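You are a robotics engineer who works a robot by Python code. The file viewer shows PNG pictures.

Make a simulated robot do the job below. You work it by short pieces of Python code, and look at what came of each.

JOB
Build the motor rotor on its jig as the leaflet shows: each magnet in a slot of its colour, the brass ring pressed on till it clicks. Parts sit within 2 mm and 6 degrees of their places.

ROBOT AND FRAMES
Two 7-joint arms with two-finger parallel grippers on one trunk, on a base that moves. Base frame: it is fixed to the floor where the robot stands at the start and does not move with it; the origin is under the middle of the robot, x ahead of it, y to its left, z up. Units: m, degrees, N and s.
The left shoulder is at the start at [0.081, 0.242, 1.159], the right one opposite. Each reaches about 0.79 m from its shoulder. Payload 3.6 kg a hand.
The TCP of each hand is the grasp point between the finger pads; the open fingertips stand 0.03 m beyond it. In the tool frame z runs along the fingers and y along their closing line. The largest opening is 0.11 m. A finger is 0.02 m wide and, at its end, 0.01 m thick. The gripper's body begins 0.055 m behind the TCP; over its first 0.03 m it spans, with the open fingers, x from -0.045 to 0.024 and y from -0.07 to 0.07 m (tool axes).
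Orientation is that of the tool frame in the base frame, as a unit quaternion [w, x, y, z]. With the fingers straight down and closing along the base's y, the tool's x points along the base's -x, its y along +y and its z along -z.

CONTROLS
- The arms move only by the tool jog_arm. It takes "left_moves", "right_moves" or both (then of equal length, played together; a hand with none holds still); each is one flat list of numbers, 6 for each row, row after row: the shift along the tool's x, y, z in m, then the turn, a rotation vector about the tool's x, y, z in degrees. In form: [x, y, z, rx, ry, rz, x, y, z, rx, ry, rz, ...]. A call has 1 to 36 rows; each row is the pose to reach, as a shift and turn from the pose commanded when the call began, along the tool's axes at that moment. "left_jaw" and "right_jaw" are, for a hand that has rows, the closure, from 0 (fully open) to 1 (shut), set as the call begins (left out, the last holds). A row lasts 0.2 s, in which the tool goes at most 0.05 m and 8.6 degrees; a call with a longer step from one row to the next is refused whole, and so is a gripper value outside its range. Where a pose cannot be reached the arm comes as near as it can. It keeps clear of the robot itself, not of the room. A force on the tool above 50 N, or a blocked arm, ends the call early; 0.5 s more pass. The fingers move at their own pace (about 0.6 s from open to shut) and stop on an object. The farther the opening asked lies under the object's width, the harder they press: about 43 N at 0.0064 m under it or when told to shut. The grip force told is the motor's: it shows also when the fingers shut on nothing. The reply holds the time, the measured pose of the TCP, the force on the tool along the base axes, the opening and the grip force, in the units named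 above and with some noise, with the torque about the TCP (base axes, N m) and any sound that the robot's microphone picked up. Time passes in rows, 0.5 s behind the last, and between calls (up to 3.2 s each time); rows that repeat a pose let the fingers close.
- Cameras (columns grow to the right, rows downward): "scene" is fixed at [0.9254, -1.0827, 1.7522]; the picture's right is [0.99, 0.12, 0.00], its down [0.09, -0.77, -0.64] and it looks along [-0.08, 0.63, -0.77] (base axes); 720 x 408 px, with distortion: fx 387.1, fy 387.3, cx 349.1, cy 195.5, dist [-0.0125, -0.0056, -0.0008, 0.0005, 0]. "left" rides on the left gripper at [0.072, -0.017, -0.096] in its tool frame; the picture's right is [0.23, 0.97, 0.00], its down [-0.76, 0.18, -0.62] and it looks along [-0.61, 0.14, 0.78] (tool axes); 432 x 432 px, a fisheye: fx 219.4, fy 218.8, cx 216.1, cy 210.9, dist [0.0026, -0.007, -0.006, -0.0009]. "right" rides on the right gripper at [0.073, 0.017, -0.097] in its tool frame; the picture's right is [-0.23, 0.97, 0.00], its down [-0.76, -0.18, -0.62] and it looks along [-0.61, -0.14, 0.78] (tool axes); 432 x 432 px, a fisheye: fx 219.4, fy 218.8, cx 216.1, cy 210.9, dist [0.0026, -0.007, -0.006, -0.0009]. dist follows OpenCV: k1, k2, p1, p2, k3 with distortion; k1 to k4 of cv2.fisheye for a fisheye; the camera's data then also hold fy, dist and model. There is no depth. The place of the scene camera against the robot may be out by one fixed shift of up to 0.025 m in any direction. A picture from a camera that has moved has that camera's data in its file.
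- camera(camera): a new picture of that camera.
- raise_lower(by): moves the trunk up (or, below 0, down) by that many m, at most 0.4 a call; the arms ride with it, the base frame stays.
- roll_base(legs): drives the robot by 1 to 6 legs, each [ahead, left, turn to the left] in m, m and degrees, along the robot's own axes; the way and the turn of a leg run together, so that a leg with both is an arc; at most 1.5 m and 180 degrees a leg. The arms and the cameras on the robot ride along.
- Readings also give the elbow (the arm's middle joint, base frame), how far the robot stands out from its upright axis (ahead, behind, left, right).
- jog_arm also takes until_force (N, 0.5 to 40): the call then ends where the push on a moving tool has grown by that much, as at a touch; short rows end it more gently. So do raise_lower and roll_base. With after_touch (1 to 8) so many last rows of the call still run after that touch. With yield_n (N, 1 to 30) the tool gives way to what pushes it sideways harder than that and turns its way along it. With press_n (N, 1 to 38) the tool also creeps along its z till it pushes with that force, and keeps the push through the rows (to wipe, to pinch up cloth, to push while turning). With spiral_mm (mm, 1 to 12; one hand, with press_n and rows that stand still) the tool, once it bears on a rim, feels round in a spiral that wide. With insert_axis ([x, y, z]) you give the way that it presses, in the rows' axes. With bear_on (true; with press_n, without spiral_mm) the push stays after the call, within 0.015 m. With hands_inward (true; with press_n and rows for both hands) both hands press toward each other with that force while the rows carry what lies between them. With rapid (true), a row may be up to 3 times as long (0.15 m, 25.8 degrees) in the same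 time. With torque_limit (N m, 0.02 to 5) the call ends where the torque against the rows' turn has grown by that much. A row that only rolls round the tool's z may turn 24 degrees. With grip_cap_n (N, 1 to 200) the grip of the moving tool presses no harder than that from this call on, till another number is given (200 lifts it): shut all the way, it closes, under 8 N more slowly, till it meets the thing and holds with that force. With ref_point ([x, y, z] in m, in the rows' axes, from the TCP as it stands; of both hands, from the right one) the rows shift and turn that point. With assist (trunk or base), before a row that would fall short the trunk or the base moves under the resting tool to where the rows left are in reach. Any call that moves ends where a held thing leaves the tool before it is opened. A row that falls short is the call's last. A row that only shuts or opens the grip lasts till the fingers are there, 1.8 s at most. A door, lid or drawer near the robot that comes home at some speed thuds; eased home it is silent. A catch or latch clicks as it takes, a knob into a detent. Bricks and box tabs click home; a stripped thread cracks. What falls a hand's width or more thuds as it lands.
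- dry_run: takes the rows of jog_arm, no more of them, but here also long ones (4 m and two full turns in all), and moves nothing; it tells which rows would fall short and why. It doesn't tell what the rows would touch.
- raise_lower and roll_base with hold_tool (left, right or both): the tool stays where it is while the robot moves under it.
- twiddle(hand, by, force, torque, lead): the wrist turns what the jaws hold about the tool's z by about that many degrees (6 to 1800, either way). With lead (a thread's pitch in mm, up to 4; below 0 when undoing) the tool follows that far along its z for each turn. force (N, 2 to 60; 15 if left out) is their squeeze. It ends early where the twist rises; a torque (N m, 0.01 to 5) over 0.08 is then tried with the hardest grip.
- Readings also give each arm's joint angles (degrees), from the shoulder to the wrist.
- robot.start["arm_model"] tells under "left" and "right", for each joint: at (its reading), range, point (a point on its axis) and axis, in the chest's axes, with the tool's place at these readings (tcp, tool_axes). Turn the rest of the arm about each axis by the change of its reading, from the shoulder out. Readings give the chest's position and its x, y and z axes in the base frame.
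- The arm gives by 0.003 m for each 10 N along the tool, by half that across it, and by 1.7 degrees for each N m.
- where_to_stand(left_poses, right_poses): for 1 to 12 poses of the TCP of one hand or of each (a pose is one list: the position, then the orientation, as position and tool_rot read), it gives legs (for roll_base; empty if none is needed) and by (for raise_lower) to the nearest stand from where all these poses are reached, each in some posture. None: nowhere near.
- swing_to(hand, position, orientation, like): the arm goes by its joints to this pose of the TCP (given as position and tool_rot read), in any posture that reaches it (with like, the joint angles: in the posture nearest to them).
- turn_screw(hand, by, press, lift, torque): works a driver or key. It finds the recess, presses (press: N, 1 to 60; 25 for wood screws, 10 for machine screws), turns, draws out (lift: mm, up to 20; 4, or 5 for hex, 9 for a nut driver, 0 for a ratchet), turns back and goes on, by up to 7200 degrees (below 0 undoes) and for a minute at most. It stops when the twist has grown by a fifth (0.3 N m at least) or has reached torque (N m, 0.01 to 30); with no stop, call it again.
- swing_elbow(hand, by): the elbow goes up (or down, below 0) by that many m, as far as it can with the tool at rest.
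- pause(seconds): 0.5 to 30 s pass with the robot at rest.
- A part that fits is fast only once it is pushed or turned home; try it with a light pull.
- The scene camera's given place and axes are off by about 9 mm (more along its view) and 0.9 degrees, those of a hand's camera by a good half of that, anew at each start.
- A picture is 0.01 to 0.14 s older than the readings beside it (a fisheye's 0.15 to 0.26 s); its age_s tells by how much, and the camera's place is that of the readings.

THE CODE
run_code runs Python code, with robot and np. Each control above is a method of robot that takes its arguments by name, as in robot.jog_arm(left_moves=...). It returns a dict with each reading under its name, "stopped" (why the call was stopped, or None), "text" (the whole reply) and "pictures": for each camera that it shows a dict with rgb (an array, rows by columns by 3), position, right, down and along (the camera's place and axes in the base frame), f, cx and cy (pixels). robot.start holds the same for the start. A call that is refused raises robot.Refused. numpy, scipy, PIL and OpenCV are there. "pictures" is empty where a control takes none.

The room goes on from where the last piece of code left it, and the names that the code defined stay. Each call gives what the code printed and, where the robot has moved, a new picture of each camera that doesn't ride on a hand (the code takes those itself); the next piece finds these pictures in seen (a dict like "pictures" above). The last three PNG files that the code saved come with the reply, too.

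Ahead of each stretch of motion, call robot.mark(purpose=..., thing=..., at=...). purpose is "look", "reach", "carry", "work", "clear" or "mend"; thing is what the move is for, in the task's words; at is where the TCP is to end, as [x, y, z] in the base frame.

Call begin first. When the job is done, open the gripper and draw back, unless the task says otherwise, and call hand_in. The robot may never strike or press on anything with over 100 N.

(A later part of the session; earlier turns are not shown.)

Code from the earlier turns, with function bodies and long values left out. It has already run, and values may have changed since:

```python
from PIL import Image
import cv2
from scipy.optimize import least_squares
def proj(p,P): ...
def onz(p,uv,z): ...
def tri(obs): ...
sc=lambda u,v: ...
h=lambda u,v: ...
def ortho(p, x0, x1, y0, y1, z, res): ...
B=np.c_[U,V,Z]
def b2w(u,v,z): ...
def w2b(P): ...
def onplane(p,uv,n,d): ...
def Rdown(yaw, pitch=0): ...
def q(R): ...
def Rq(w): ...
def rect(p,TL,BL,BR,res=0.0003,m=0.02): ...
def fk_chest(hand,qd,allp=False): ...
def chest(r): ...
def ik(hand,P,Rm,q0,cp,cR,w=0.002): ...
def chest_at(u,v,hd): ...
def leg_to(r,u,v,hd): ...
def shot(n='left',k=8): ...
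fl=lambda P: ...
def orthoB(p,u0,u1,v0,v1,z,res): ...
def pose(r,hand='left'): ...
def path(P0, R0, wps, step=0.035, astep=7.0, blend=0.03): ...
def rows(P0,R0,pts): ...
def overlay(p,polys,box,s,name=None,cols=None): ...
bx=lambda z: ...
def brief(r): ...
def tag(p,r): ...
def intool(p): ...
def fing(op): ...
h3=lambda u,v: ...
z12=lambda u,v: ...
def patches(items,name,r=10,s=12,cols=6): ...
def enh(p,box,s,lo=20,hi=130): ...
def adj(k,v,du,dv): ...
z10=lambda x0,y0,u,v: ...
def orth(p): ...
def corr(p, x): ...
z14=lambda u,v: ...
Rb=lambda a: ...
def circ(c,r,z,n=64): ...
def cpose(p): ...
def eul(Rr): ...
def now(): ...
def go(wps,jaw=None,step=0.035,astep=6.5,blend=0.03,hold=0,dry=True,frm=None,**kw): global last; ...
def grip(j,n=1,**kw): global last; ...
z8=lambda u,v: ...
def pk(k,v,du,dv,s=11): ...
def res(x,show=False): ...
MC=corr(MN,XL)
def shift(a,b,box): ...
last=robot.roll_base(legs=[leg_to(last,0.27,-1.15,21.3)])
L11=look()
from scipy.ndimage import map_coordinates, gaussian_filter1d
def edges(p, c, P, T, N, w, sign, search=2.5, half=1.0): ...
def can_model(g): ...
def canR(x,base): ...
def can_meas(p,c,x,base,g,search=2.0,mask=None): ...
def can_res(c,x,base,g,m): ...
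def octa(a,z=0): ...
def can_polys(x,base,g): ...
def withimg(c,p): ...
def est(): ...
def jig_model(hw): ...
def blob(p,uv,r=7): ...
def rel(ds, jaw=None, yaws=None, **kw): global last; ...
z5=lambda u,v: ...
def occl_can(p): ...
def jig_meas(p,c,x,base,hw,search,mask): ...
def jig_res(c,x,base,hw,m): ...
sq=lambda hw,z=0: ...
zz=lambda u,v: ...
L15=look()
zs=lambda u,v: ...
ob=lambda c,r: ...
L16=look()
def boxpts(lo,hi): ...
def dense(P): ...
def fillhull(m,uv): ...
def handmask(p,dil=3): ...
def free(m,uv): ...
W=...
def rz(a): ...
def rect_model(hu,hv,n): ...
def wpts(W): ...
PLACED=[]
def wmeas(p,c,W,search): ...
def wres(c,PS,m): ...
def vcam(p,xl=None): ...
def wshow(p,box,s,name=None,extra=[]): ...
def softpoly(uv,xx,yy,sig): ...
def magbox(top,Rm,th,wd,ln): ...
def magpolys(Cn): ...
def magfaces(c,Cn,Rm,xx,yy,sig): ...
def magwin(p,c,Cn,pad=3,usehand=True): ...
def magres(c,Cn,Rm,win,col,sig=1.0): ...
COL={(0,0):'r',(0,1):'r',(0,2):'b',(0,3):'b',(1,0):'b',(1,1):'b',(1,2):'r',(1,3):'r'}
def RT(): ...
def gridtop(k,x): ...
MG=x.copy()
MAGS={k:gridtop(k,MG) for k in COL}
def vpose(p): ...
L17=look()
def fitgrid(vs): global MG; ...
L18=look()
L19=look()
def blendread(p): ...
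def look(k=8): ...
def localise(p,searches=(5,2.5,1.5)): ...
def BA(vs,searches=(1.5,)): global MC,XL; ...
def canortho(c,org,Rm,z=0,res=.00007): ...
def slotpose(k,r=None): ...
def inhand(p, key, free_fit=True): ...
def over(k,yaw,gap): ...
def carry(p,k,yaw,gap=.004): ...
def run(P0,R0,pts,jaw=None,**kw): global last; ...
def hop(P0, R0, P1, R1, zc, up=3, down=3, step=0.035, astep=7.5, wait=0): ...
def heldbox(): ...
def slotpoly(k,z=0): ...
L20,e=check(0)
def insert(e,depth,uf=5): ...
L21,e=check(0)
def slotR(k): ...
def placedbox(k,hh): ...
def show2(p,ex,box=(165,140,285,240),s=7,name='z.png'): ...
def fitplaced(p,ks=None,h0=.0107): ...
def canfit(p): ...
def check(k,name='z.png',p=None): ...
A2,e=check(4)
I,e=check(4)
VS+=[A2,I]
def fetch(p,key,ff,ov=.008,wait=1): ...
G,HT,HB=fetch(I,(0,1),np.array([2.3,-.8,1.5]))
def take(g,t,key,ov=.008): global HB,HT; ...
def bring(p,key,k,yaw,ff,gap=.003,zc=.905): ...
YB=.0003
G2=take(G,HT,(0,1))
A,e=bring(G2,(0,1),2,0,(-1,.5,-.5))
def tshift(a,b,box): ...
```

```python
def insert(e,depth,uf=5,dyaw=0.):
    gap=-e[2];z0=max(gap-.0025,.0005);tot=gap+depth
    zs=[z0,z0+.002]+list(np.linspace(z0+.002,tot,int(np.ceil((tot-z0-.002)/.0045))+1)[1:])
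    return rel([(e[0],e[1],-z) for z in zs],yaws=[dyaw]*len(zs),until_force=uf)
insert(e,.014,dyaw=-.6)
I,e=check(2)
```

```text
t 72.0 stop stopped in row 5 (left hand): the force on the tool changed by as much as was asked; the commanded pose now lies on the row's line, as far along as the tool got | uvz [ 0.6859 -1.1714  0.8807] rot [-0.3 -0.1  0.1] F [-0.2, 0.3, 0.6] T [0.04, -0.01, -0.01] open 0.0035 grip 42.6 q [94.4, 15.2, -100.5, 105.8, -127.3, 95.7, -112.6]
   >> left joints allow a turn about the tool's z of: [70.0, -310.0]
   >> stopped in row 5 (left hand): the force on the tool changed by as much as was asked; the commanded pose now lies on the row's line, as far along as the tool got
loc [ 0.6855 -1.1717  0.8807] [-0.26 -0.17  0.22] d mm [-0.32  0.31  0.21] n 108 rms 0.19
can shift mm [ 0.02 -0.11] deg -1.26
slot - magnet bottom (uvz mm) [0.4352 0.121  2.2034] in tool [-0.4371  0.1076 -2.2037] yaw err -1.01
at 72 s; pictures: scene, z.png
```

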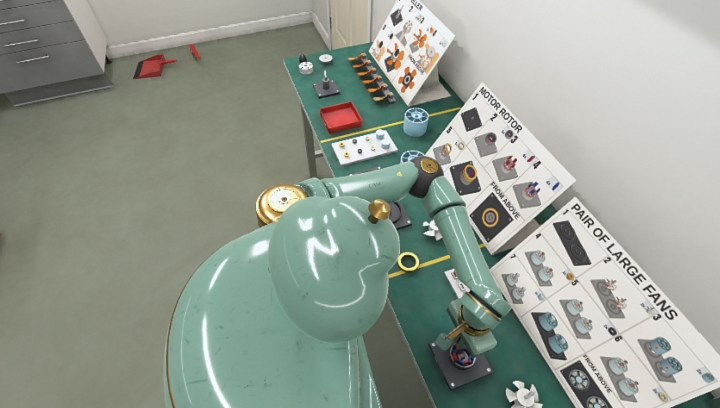

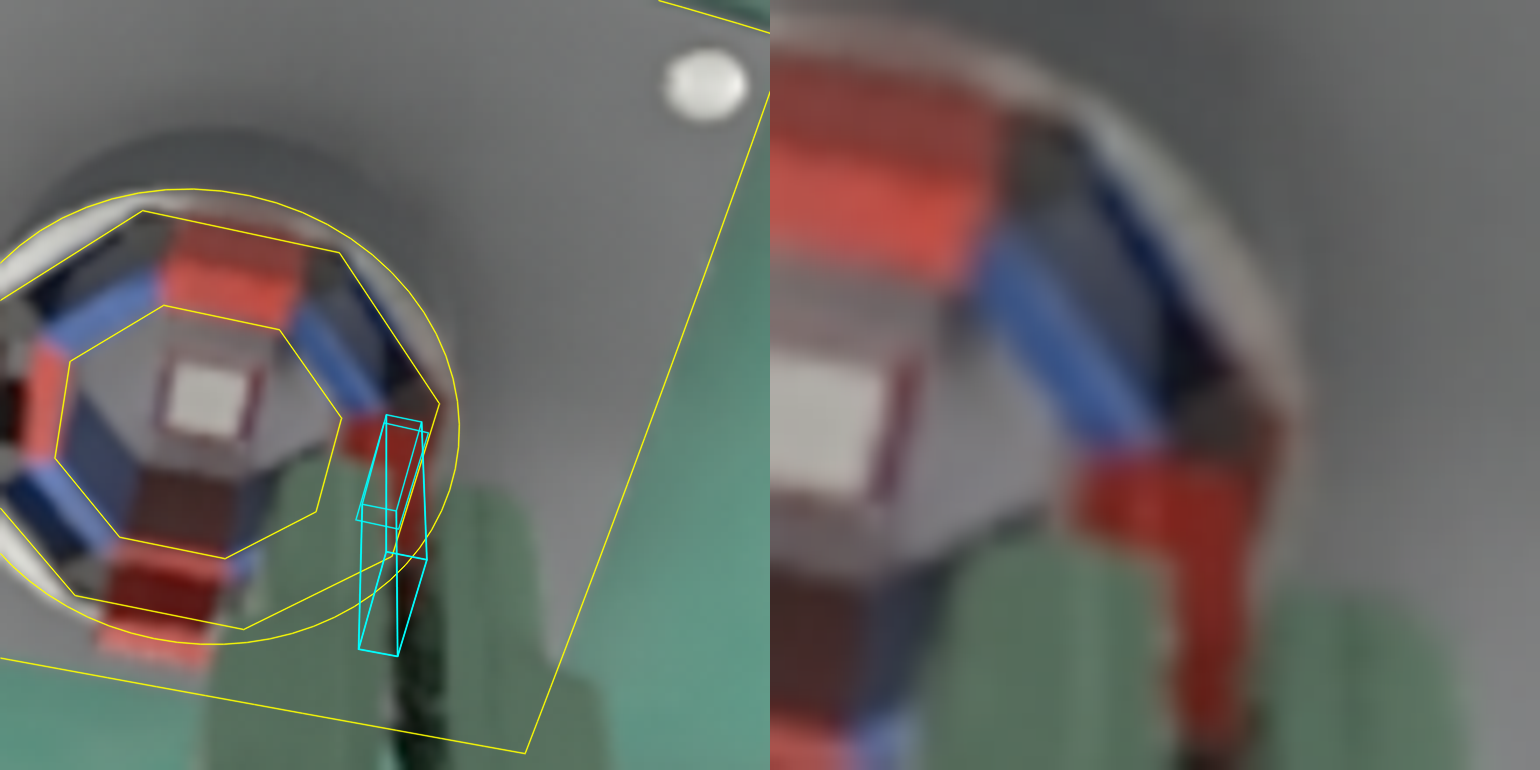

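```python
def magprofile(p,x0=.006):
    zs=np.arange(.010,.060,.0002);ys=np.linspace(-.0008,.0014,5)
    uv=proj(MC,np.array([[x0,y,z] for z in zs for y in ys]))
    pr=np.stack([map_coordinates(p['f32'][...,k],[uv[:,1],uv[:,0]],order=3) for k in range(3)],-1).reshape(len(zs),5,3).mean(1)
    return zs*1000,pr
def plotprof(ps,name='z.png',ch=0):
    im=np.full((260*len(ps),1300,3),255,np.uint8)
    for i,(lab,p,x0,zt,zb) in enumerate(ps):
        zs,pr=magprofile(p,x0)
        for z in range(10,61,2): cv2.line(im,((z-10)*25,260*i),((z-10)*25,260*i+255),(220,220,220),1);cv2.putText(im,str(z),((z-10)*25,260*i+250),0,.4,(0,0,0),1)
        for k,c in enumerate([(255,0,0),(0,160,0),(0,0,255)]): cv2.polylines(im,[np.c_[(zs-10)*25,260*i+255-pr[:,k]*1.4].astype(np.int32)],False,c,1,cv2.LINE_AA)
        for z in(zt,zb): cv2.line(im,(int((z-10)*25),260*i),(int((z-10)*25),260*i+255),(0,0,0),1)
        cv2.putText(im,lab,(5,260*i+20),0,.7,(0,0,0),2)
    Image.fromarray(im).save(name)
plotprof([('m1',L20,.00636,19.1,46.7),('m2',A2,.00608,20.95,48.5),('m3 tray',G2,.005,22.2,49.7),('m3 above',A,.005,22.2,49.7),('m3 now',I,.005,22.2,49.7)])
```

```text
at 72 s; pictures: z.png
```

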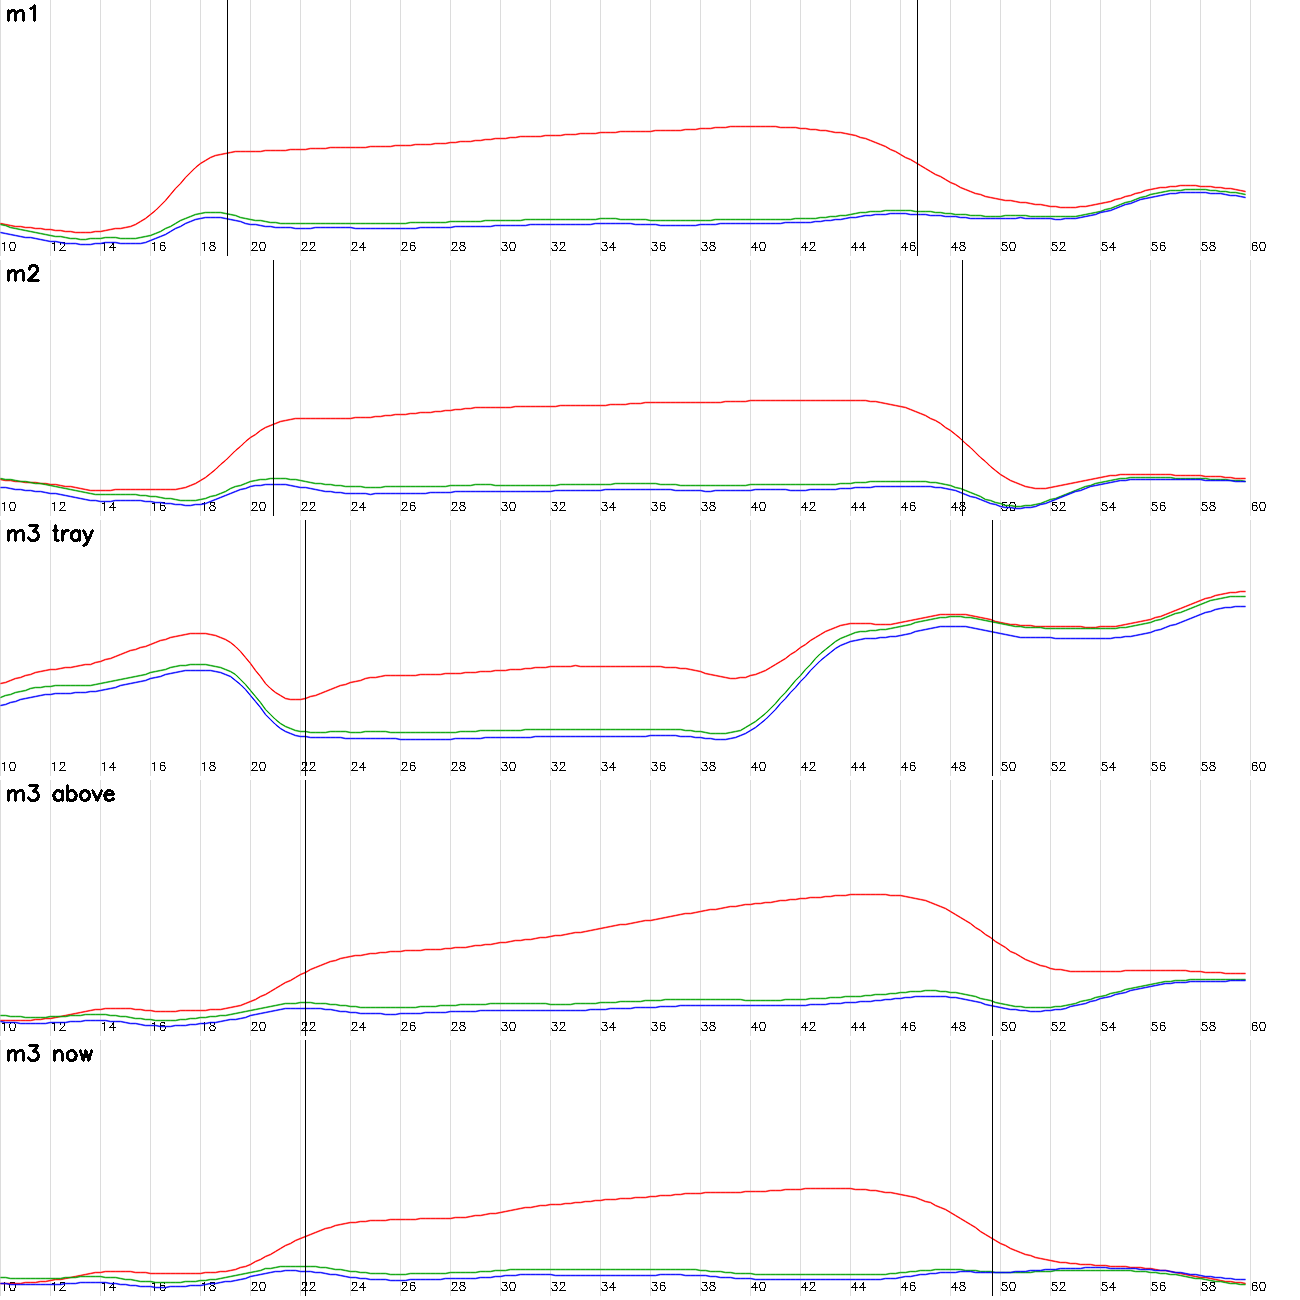

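```python
RS=.0218
rel([(0,-.0004,-z) for z in(.0003,.003,.006,.009,.0118)],yaws=[-.6]*5,until_force=10)
I,e=check(2)
```

```text
t 73.5 stop None | uvz [ 0.685  -1.1709  0.8689] rot [-0.2  0.1 -0.3] F [-0.7, 1.1, -0.1] T [0.0, 0.01, 0.04] open 0.0035 grip 43.0 q [93.2, 15.0, -101.4, 105.1, -128.0, 94.5, -112.8]
   >> left joints allow a turn about the tool's z of: [70.0, -310.0]
loc [ 0.6852 -1.1712  0.869 ] [-0.26 -0.04 -0.24] d mm [-0.35 -0.    0.34] n 107 rms 0.18
can shift mm [-0.04 -0.16] deg -1.19
slot - magnet bottom (uvz mm) [ 0.6776 -0.8393 13.8969] in tool [ -0.6623  -0.8975 -13.8939] yaw err -0.47
at 74 s; pictures: scene, z.png
```

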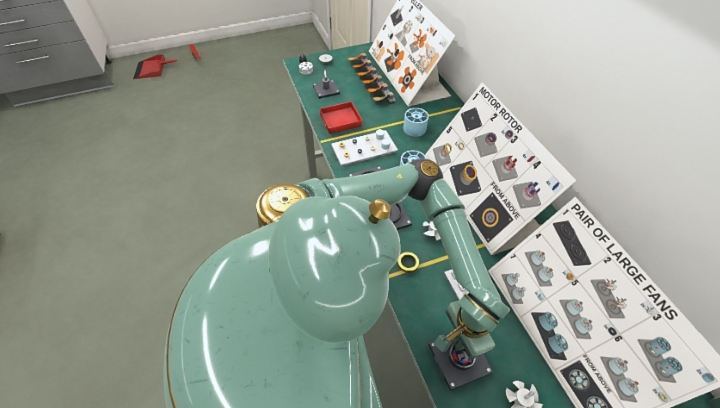

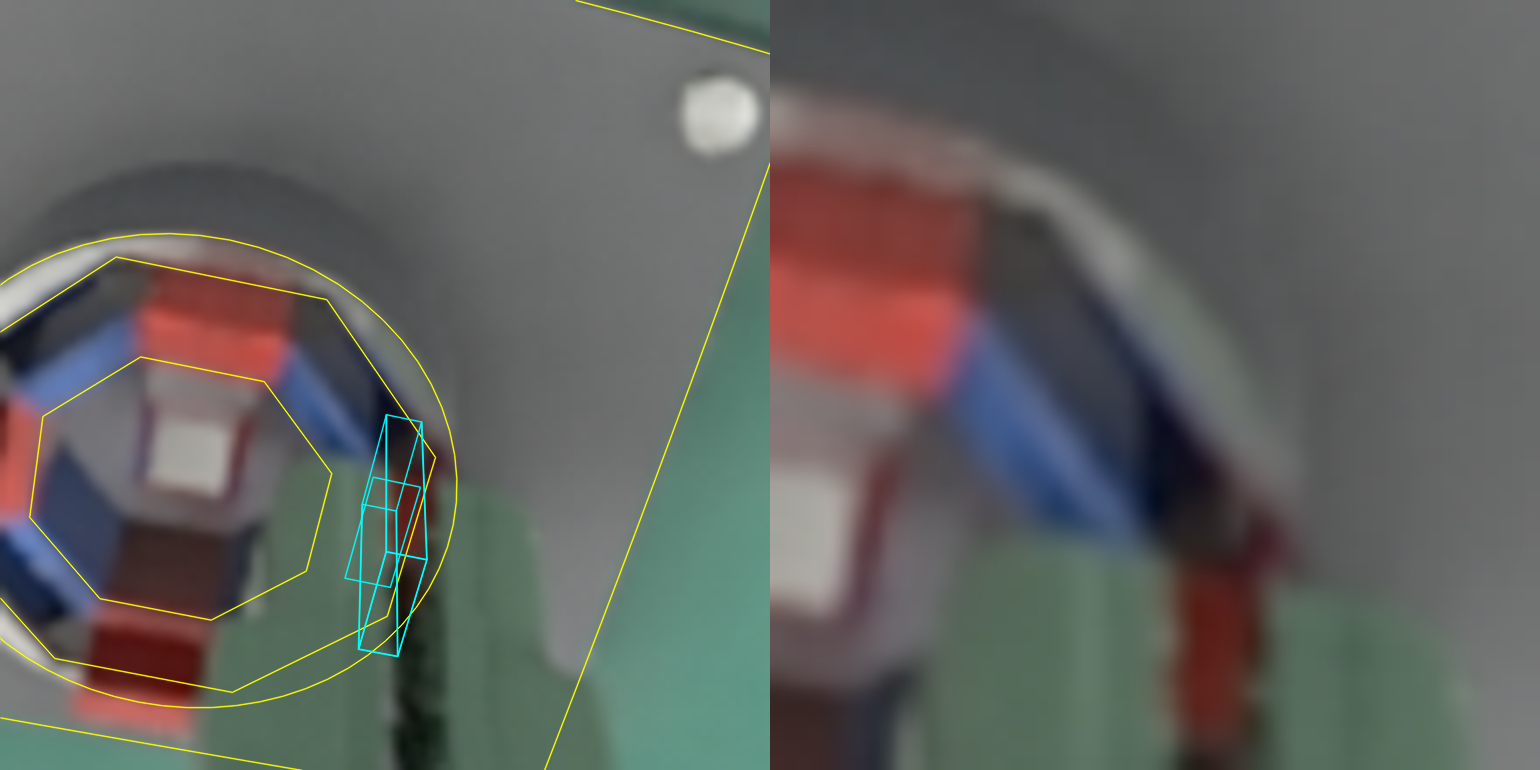

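```python
RS=.0226;XB=-.0005;VS+=[I]
PLACED.append(2)
G,HT,HB=fetch(I,(0,0),np.array([.2,1.4,1.0]))
```

```text
t 78.2 stop None | uvz [ 0.7788 -0.9984  0.8544] rot [ 0.   0.  90.1] F [-0.2, -0.7, 0.2] T [0.0, -0.04, -0.01] open 0.0217 grip 0.0 q [84.3, 41.3, -90.3, 101.4, -133.8, 98.6, -54.7]
   >> left joints allow a turn about the tool's z of: [130.0, -250.0]
loc [ 0.7794 -1.0009  0.8561] [-0.01 -0.11 90.17] d mm [ 0.49 -2.02  2.03] n 43 rms 0.09
err mm [ 1.3788 -0.7872  1.3563]
magnet off grid mm [-0.1684  0.6695  0.    ] top in tool [-1.4238  1.5664 23.357 ] bottom [-1.3796  1.594  50.9169]
at 78 s; pictures: scene, g.png
```

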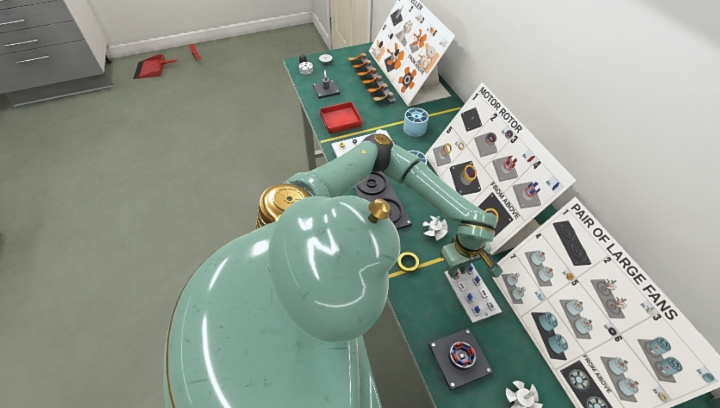

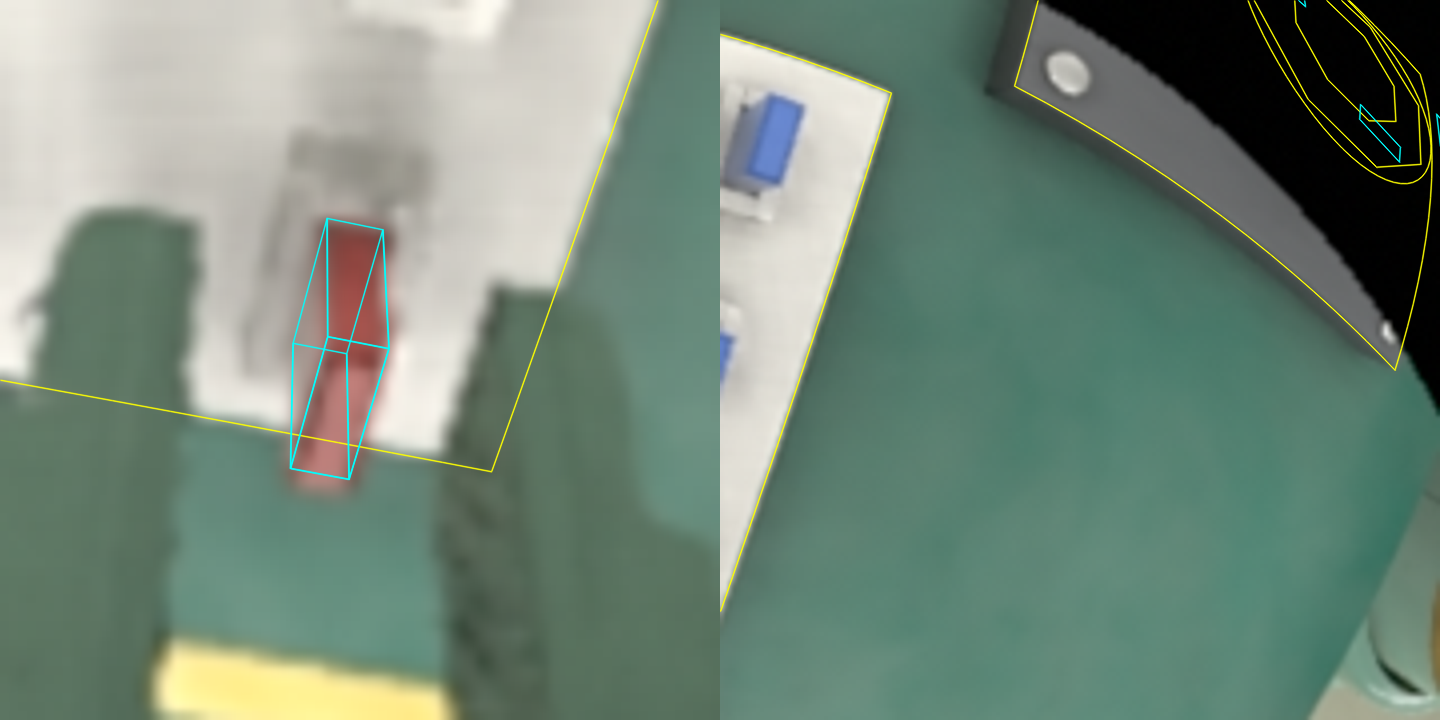

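```python
VS.append(G);BA(VS,(3,1.5))
for p in(L11,L15,L16,L17,L18): p['mags']=list(COL)
def topedges(top,Rm,th,wd):
    pts=[]
    for e_,t,hh,ll in((Rm[:,0],Rm[:,1],th/2,.003),(-Rm[:,0],Rm[:,1],th/2,.003),(Rm[:,1],Rm[:,0],wd/2,.0006),(-Rm[:,1],Rm[:,0],wd/2,.0006)):
        for u_ in(-ll,ll): pts.append((top+e_*hh+t*u_,t,e_))
    return [np.array([x[i] for x in pts]) for i in range(3)]
MV=[L11,L15,L16,L17,L18,VS[10],G2,G]
x=np.r_[MG[:5],.0045,.0125];x[2]=.834
for it_ in range(3):
    ms=[]
    for p in MV:
        c=vcam(p);hm=handmask(p,3)
        for k in p['mags']:
            P,T,N=topedges(gridtop(k,x),RT(),x[5],x[6]);m=edges(p,c,P,T,N,[0,1,0],0,2.5 if it_==0 else 1.6,.6)
            ms.append((c,k,m,free(hm,proj(c,P))*(m[2]>4)))
    s2=least_squares(lambda x:np.concatenate([(((proj(c,topedges(gridtop(k,x),RT(),x[5],x[6])[0])-m[0])*m[1]).sum(1))[ok] for c,k,m,ok in ms]),x,x_scale=.001,loss='soft_l1',f_scale=.3);x=s2.x
    print((x*1000).round(2),len(s2.fun),np.median(np.abs(s2.fun)))
ME=x.copy()
ex=[magpolys(magbox(gridtop(k,x),RT(),x[5],x[6],.02))[0] for k in G['mags']]
_=wshow(G,(70,15,290,225),6,'z.png',ex)
```

```text
cost 286.5487211372944 2138 XL [-0.0001 -0.0071 -0.011  -0.0159  0.0067 -0.0018  0.0009] [0.0003 0.0008 0.0011 0.001  0.0014 0.0017 0.0011] [ 0.0841 -0.0201 -0.1004]
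{'ju': 686.02, 'jv': -1193.28, 'jz': 810.95, 'jy': 5.51, 'jh': 54.56, 'so': 46.92, 'sz': 1.88, 'cu': 686.18, 'cv': -1193.6, 'cz': 832.96, 'cy': 6.5, 'a1': 15.05, 'a3': 25.06, 'R': 28.98, 'dz': 0.47, 'tu': 799.97, 'tv': -1052.65, 'tz': 804.76, 'ty': 5.72, 'hu': 42.51, 'hv': 75.13}
[[ 0.6 -0.7  0.3  0.5  0.7 -0.7]
 [ 0.1 -1.4 -0.4 -1.6 -1.2 -2.3]
 [ 0.4 -0.8  0.9 -0.4  0.1  0.1]
 [ 0.5 -3.4  1.2 -4.6 -1.6 -0.5]
 [ 1.9 -0.1 -1.1 -3.  -2.3  2.4]
 [-0.8  0.8 -1.9  2.2  3.6  2. ]
 [-0.   0.1 -0.2  0.3  0.4 -0. ]
 [ 0.2  0.2 -0.3  0.3  0.6  0.9]
 [-0.5  1.  -0.5  0.2  1.6  2.5]
 [-0.5  0.1 -0.5  0.9 -1.7  0.1]
 [-0.1 -0.3  0.4 -0.1 -1.9 -0.9]
 [-1.2 -0.7 -0.8 -0.5 -1.3  0.7]
 [-1.6 -0.2 -0.7 -0.4 -0.3 -0.3]
 [-1.   0.3 -2.  -1.3  0.1 -0.2]
 [ 0.5 -0.5 -0.3 -1.3 -1.5 -3.7]
 [ 0.3 -0.5 -0.4 -0.6 -0.8 -1. ]
 [-0.1 -0.2 -2.3  0.8  0.3 -0.4]]
[ -0.04   0.14 832.59  44.15  36.15   4.76  12.25] 184 0.489268492594669
[ -0.07   0.32 832.39  44.17  36.16   4.61  12.12] 179 0.34065769955830927
[ -0.07   0.31 832.4   44.16  36.16   4.59  12.1 ] 178 0.3374197066128354
at 78 s; pictures: z.png
```

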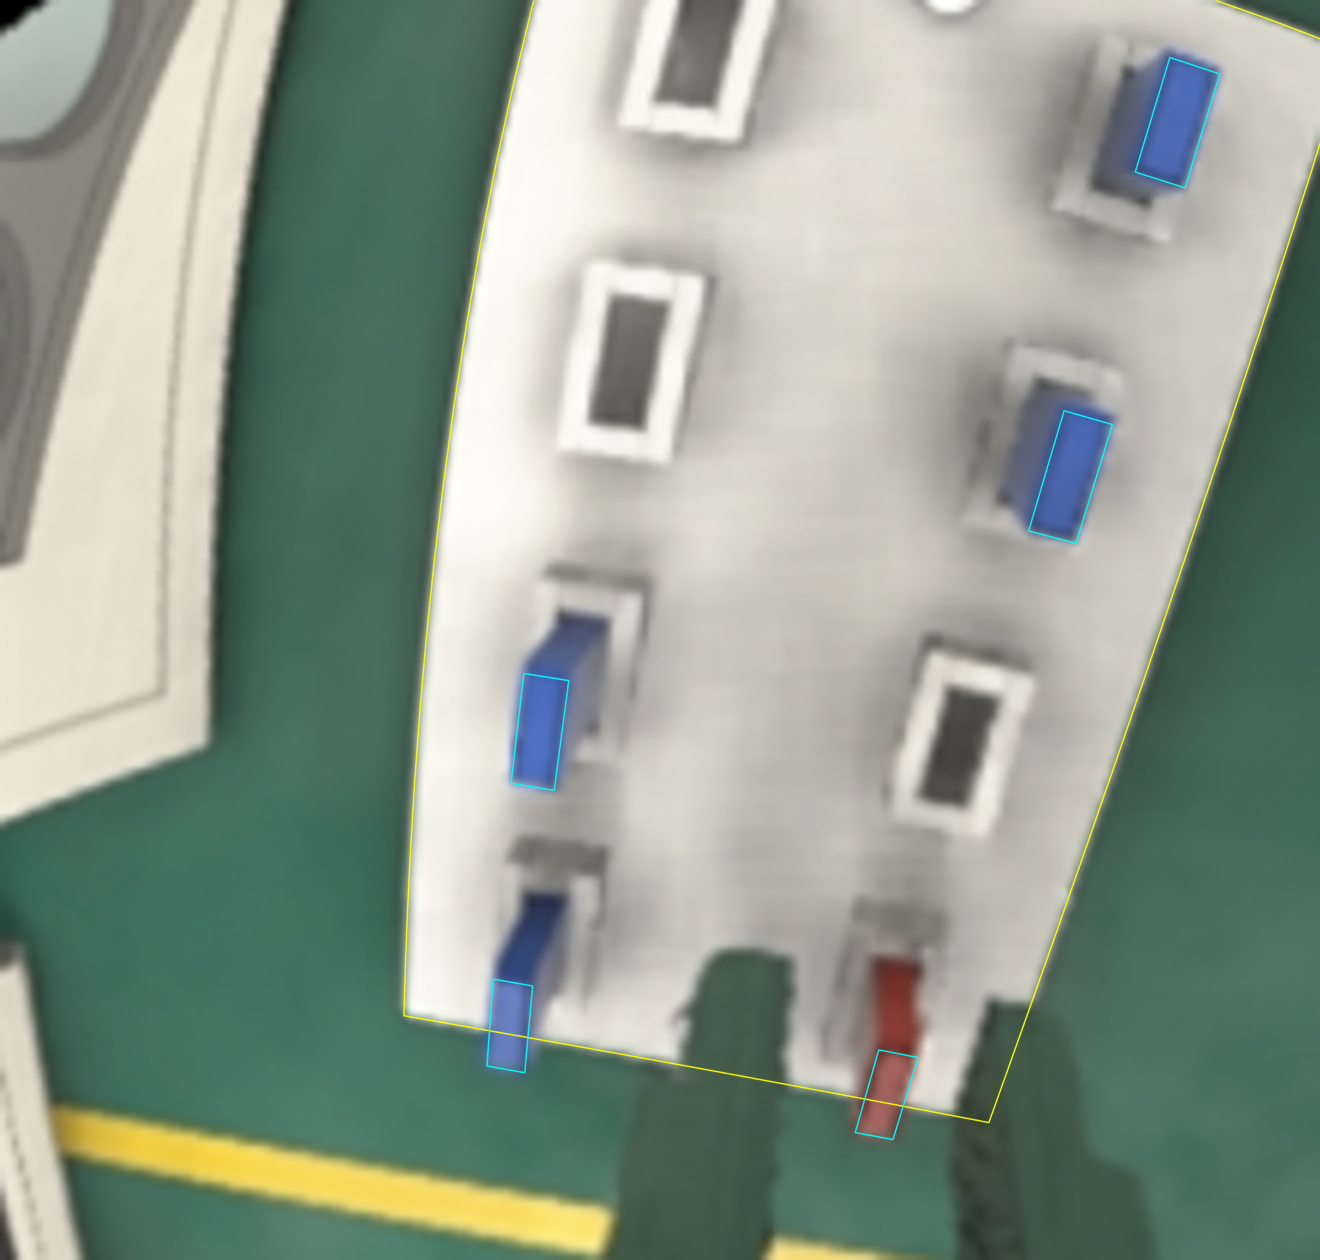

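```python
MG[:5]=ME[:5]
for k in MAGS: MAGS[k]=gridtop(k,MG)
XB=.0002
def inhand(p,key):
    c=vcam(p);top=MAGS[key].copy()
    P,T,N=topedges(top,RT(),ME[5],ME[6]);m=edges(p,c,P,T,N,[0,1,0],0,2,.6);ok=free(handmask(p,2),proj(c,P))*(m[2]>4)
    d=least_squares(lambda d:np.r_[(((proj(c,P+B@[d[0],d[1],0])-m[0])*m[1]).sum(1))[ok]/.7,d/.0003],[0,0],x_scale=.001,loss='soft_l1').x;top=top+B@[*d,0]
    P,Rr=vpose(p);t=Rr.inv().apply(top-P);b=Rr.inv().apply(top-[0,0,top[2]-W['tz']]-P)
    print('magnet off grid mm',w2b(top-MAGS[key])*1000,'top in tool',t*1000,'bottom',b*1000);return t,b
HT,HB=inhand(G,(0,0))
G2=take(G,HT,(0,0));HB[0]+=XB
A,e=bring(G2,(0,0),6,0,(0.6,-1.2,0));fitplaced(A)
```

```text
magnet off grid mm [0.0855 0.0095 0.    ] top in tool [-2.3235  1.7506 23.2261] bottom [-2.3043  1.7618 50.8622]
t 78.9 stop None | uvz [ 0.7775 -0.9949  0.8549] rot [ 0.   0.  89.9] F [-0.6, -0.9, 0.0] T [0.03, 0.05, -0.03] open 0.0217 grip 0.1 q [84.1, 41.7, -90.3, 101.8, -133.9, 98.4, -54.7]
   >> left joints allow a turn about the tool's z of: [130.0, -250.0]
t 79.6 stop None | uvz [ 0.7778 -0.9949  0.855 ] rot [ 0.   0.  89.9] F [0.7, -0.5, 0.4] T [-0.03, -0.01, -0.02] open 0.0038 grip 42.7 q [84.1, 41.7, -90.3, 101.7, -133.9, 98.4, -54.7]
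   >> left joints allow a turn about the tool's z of: [130.0, -250.0]
loc [ 0.7783 -0.9979  0.8548] [ 0.05  0.02 90.11] d mm [ 0.27 -1.77  0.75] n 44 rms 0.09
held: top [ 0.2934  0.6956 22.3638] bottom [ 0.2976  0.6695 49.9998]
t 83.8 stop None | uvz [ 0.6874 -1.2162  0.8852] rot [-0.3 -0.2  0.4] F [0.7, 0.0, 0.1] T [0.0, 0.04, 0.03] open 0.0038 grip 42.4 q [94.7, 7.2, -99.7, 98.1, -125.7, 96.1, -112.5]
   >> left joints allow a turn about the tool's z of: [60.0, -310.0]
loc [ 0.6864 -1.2159  0.8858] [-0.33 -0.32  0.39] d mm [-0.83  0.    0.17] n 122 rms 0.21
can shift mm [0.01 0.17] deg -0.91
slot - magnet bottom (uvz mm) [-0.0872 -0.0807 -2.8904] in tool [ 0.095  -0.058   2.8907] yaw err -0.93
tops above rim mm {4: np.float64(11.5), 2: np.float64(10.1)}
at 84 s; pictures: scene, z.png
```

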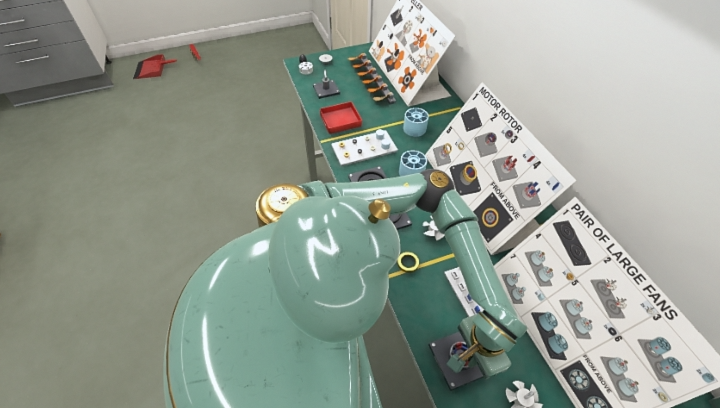

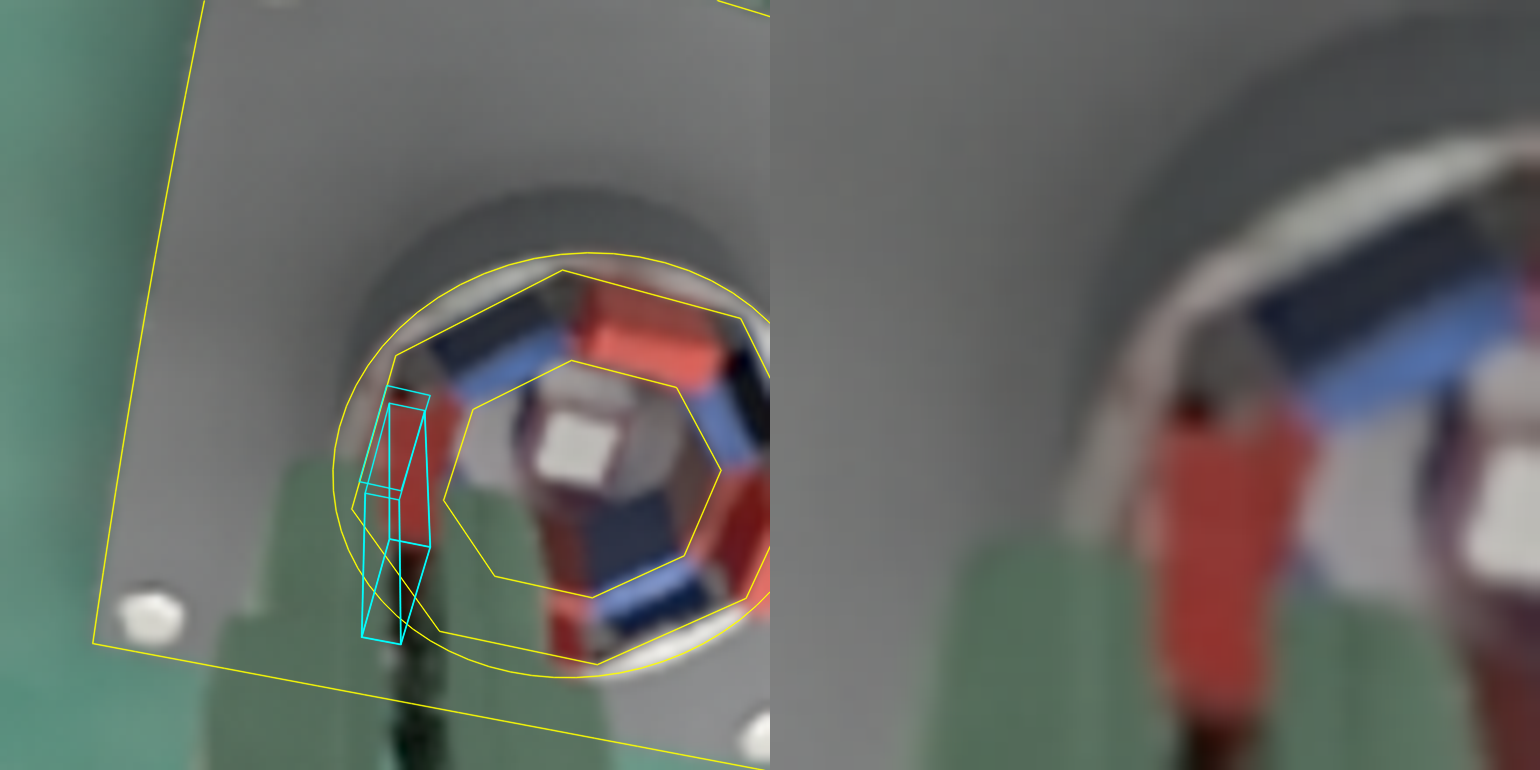

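```python
insert(e,.0145,uf=8,dyaw=-.7)
I,e=check(6)
```

```text
t 85.4 stop stopped in row 5 (left hand): the force on the tool changed by as much as was asked; the commanded pose now lies on the row's line, as far along as the tool got | uvz [ 0.6866 -1.2151  0.8795] rot [-0.1 -0.1 -0.3] F [0.8, 0.8, 0.2] T [0.03, -0.01, 0.01] open 0.0038 grip 42.9 q [94.3, 6.9, -100.5, 97.9, -126.0, 95.4, -112.9]
   >> left joints allow a turn about the tool's z of: [60.0, -310.0]
   >> stopped in row 5 (left hand): the force on the tool changed by as much as was asked; the commanded pose now lies on the row's line, as far along as the tool got
loc [ 0.6866 -1.216   0.8793] [-0.12 -0.28 -0.38] d mm [-0.54 -0.43 -0.55] n 116 rms 0.21
can shift mm [-0.21  0.09] deg -0.22
slot - magnet bottom (uvz mm) [-0.2998 -0.2559  3.6703] in tool [ 0.2853 -0.273  -3.6703] yaw err 0.54
at 85 s; pictures: scene, z.png
```

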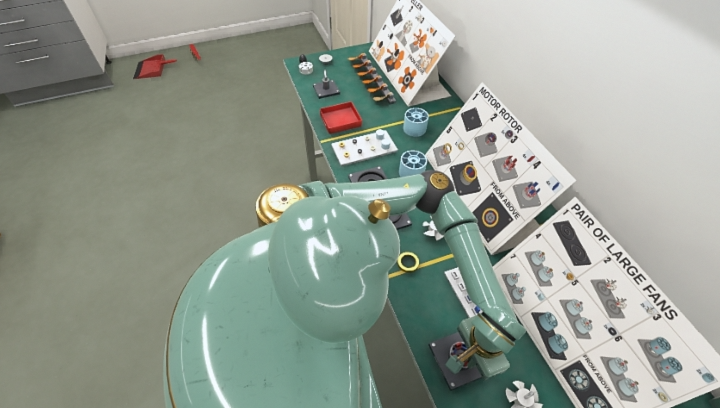

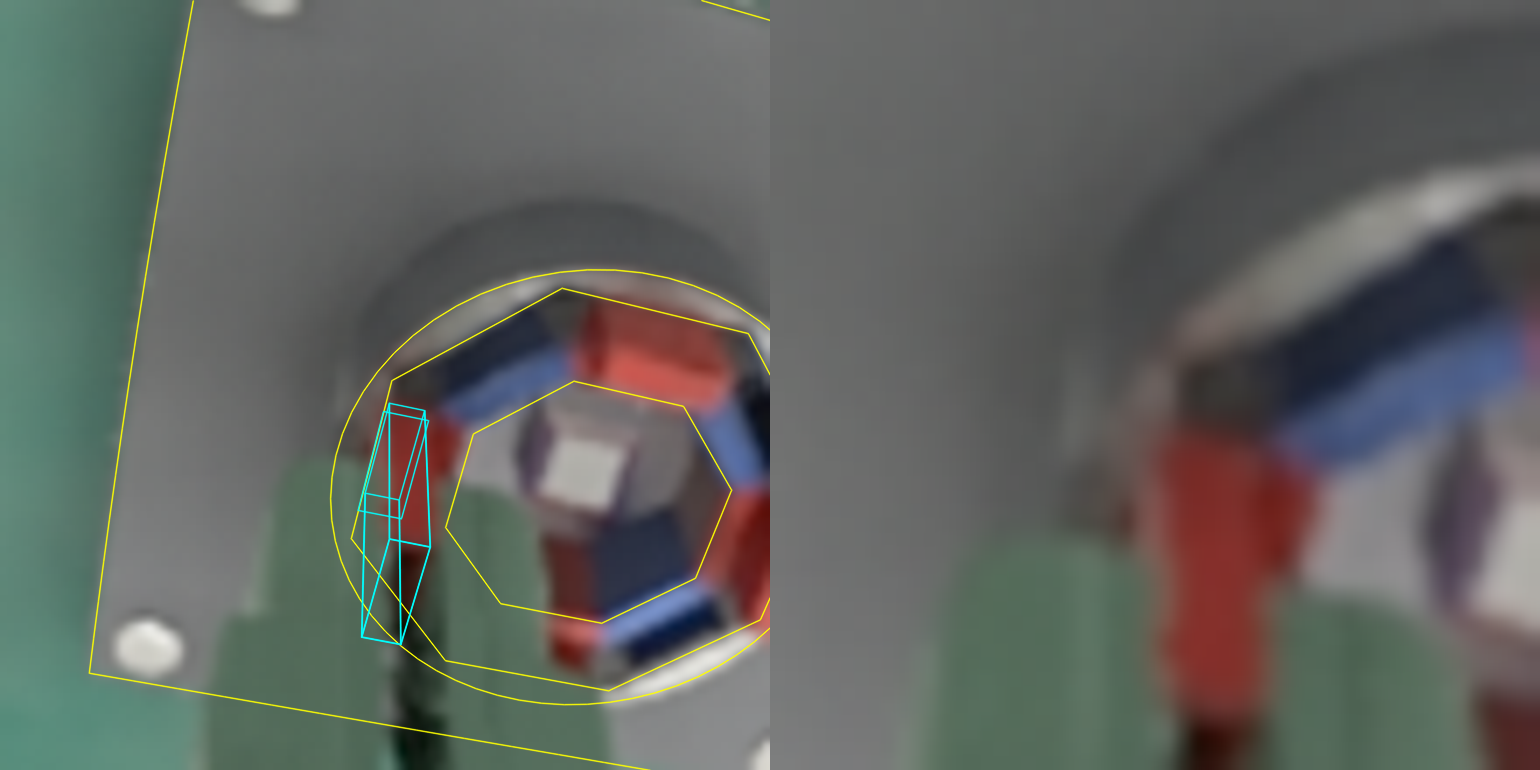

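```python
def slotortho(p,k,z=0,res=.00006):
    c=vcam(p);d=p.get('cs',np.zeros(3));a=W['cy']+d[2]+k*np.pi/4
    t,r=np.meshgrid(np.arange(-.014,.014,res),np.arange(.030,.013,-res))
    P=(np.c_[r.ravel(),-t.ravel(),np.full(t.size,z)]@rz(a).T+[W['cu']+d[0],W['cv']+d[1],W['cz']])@B.T
    uv=proj(c,P).astype(np.float32)
    im=cv2.remap(np.clip((p['f32']/255)**.7*420-30,0,255).astype(np.uint8),uv[:,0].reshape(t.shape),uv[:,1].reshape(t.shape),cv2.INTER_CUBIC).copy()
    for tt in(-.0065,0,.0065): cv2.line(im,(int((tt+.014)/res),0),(int((tt+.014)/res),400),(255,255,0),1)
    for rr in(.020,.025): cv2.line(im,(0,int((.03-rr)/res)),(500,int((.03-rr)/res)),(255,255,0),1)
    o=(w2b(c['position'])-slotpose(k)[0])@rz(a);cv2.putText(im,'k%d cam right %.2f up %.2f'%(k,-o[1]/o[2],o[0]/o[2]),(3,15),0,.55,(255,0,255),2)
    return im
I2=VS[13];I3=VS[15]
items=[(L15,2),(L15,6),(L15,4),(L15,0),(L21,4),(L21,6),(L21,5),(L21,7),(I2,6),(I2,5),(I2,7),(L20,4),(L19,0),(L19,2),(L19,1),(I3,6)]
ims=[slotortho(*i) for i in items]
Image.fromarray(np.vstack([np.hstack(ims[i:i+4]) for i in range(0,16,4)])).save('z.png')
plotprof([('m4 tray',G2,.0063,22.4,50),('m4 above',A,.0063,22.4,50),('m4 now',I,.0063,22.4,50)],'z2.png')
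```

```text
at 85 s; pictures: z.png, z2.png
```

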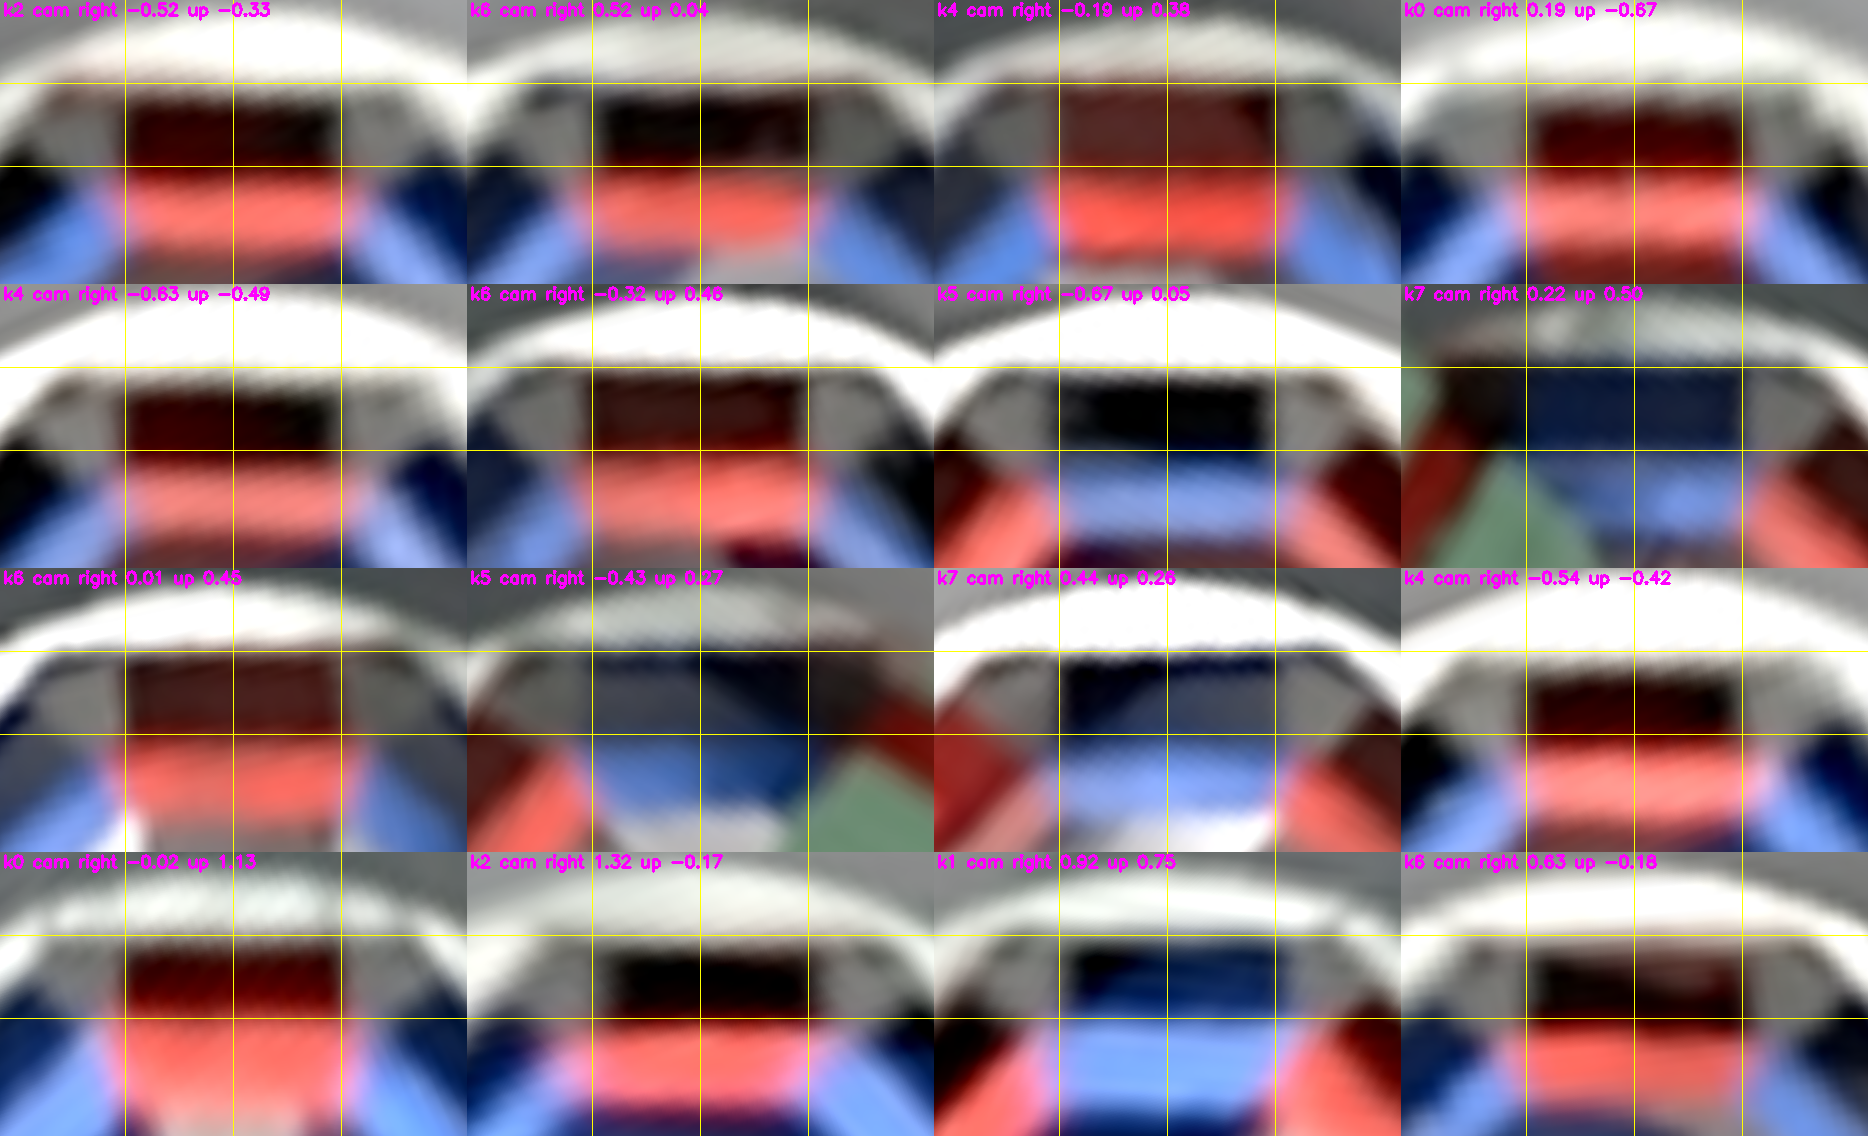

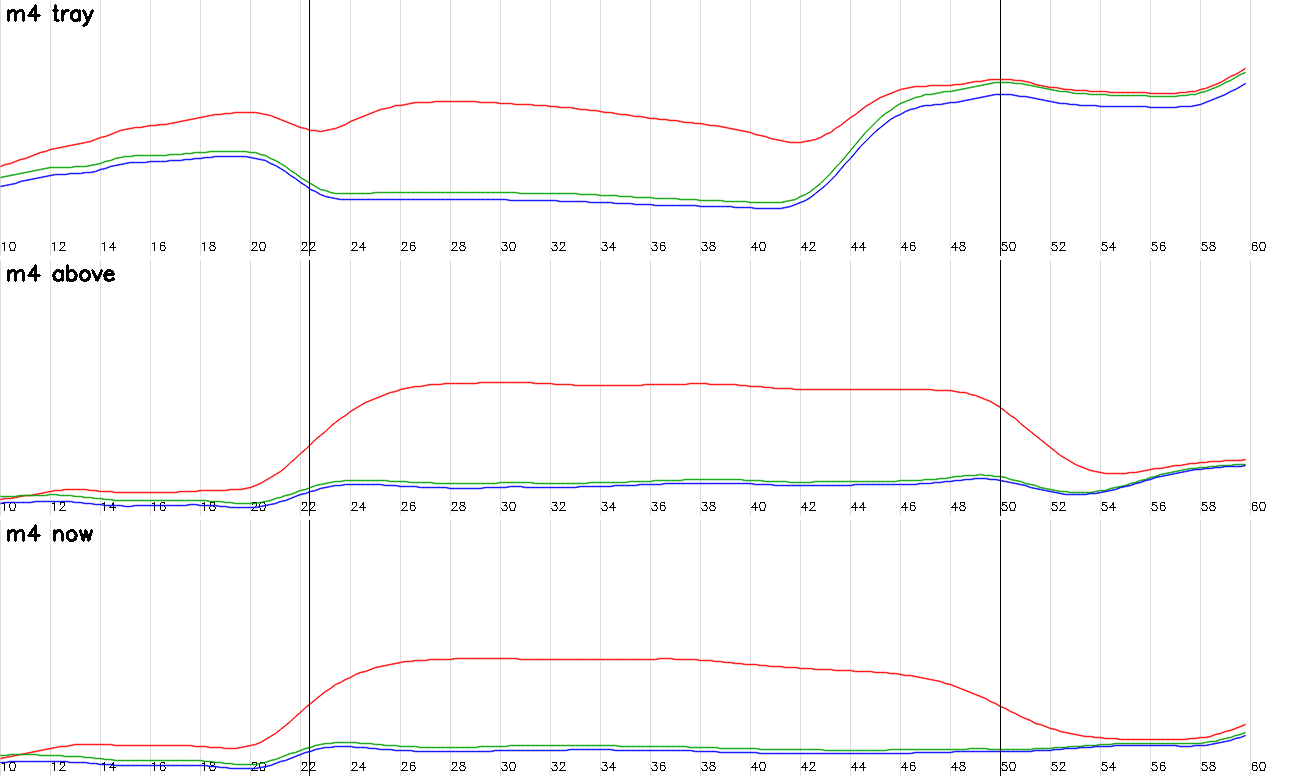

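```python
rel([(-.0001,-.0005,-z) for z in(.0001,.0025,.005,.008,.0108)],yaws=[.3]*5,until_force=11)
I,e=check(6)
```

```text
t 86.8 stop None | uvz [ 0.6869 -1.2165  0.8709] rot [ 0.2  0.1 -0.4] F [-0.3, 3.6, 1.1] T [0.12, -0.01, -0.04] open 0.0038 grip 42.7 q [93.4, 6.5, -101.2, 97.0, -126.4, 94.7, -112.8]
   >> left joints allow a turn about the tool's z of: [70.0, -310.0]
loc [ 0.6867 -1.216   0.871 ] [ 0.01 -0.2  -0.4 ] d mm [-0.21  0.61  0.64] n 113 rms 0.25
can shift mm [-0.23  0.08] deg 0.22
slot - magnet bottom (uvz mm) [-0.1426 -0.3297 11.9945] in tool [  0.1028  -0.3478 -11.9944] yaw err 1.0
at 87 s; pictures: scene, z.png
```

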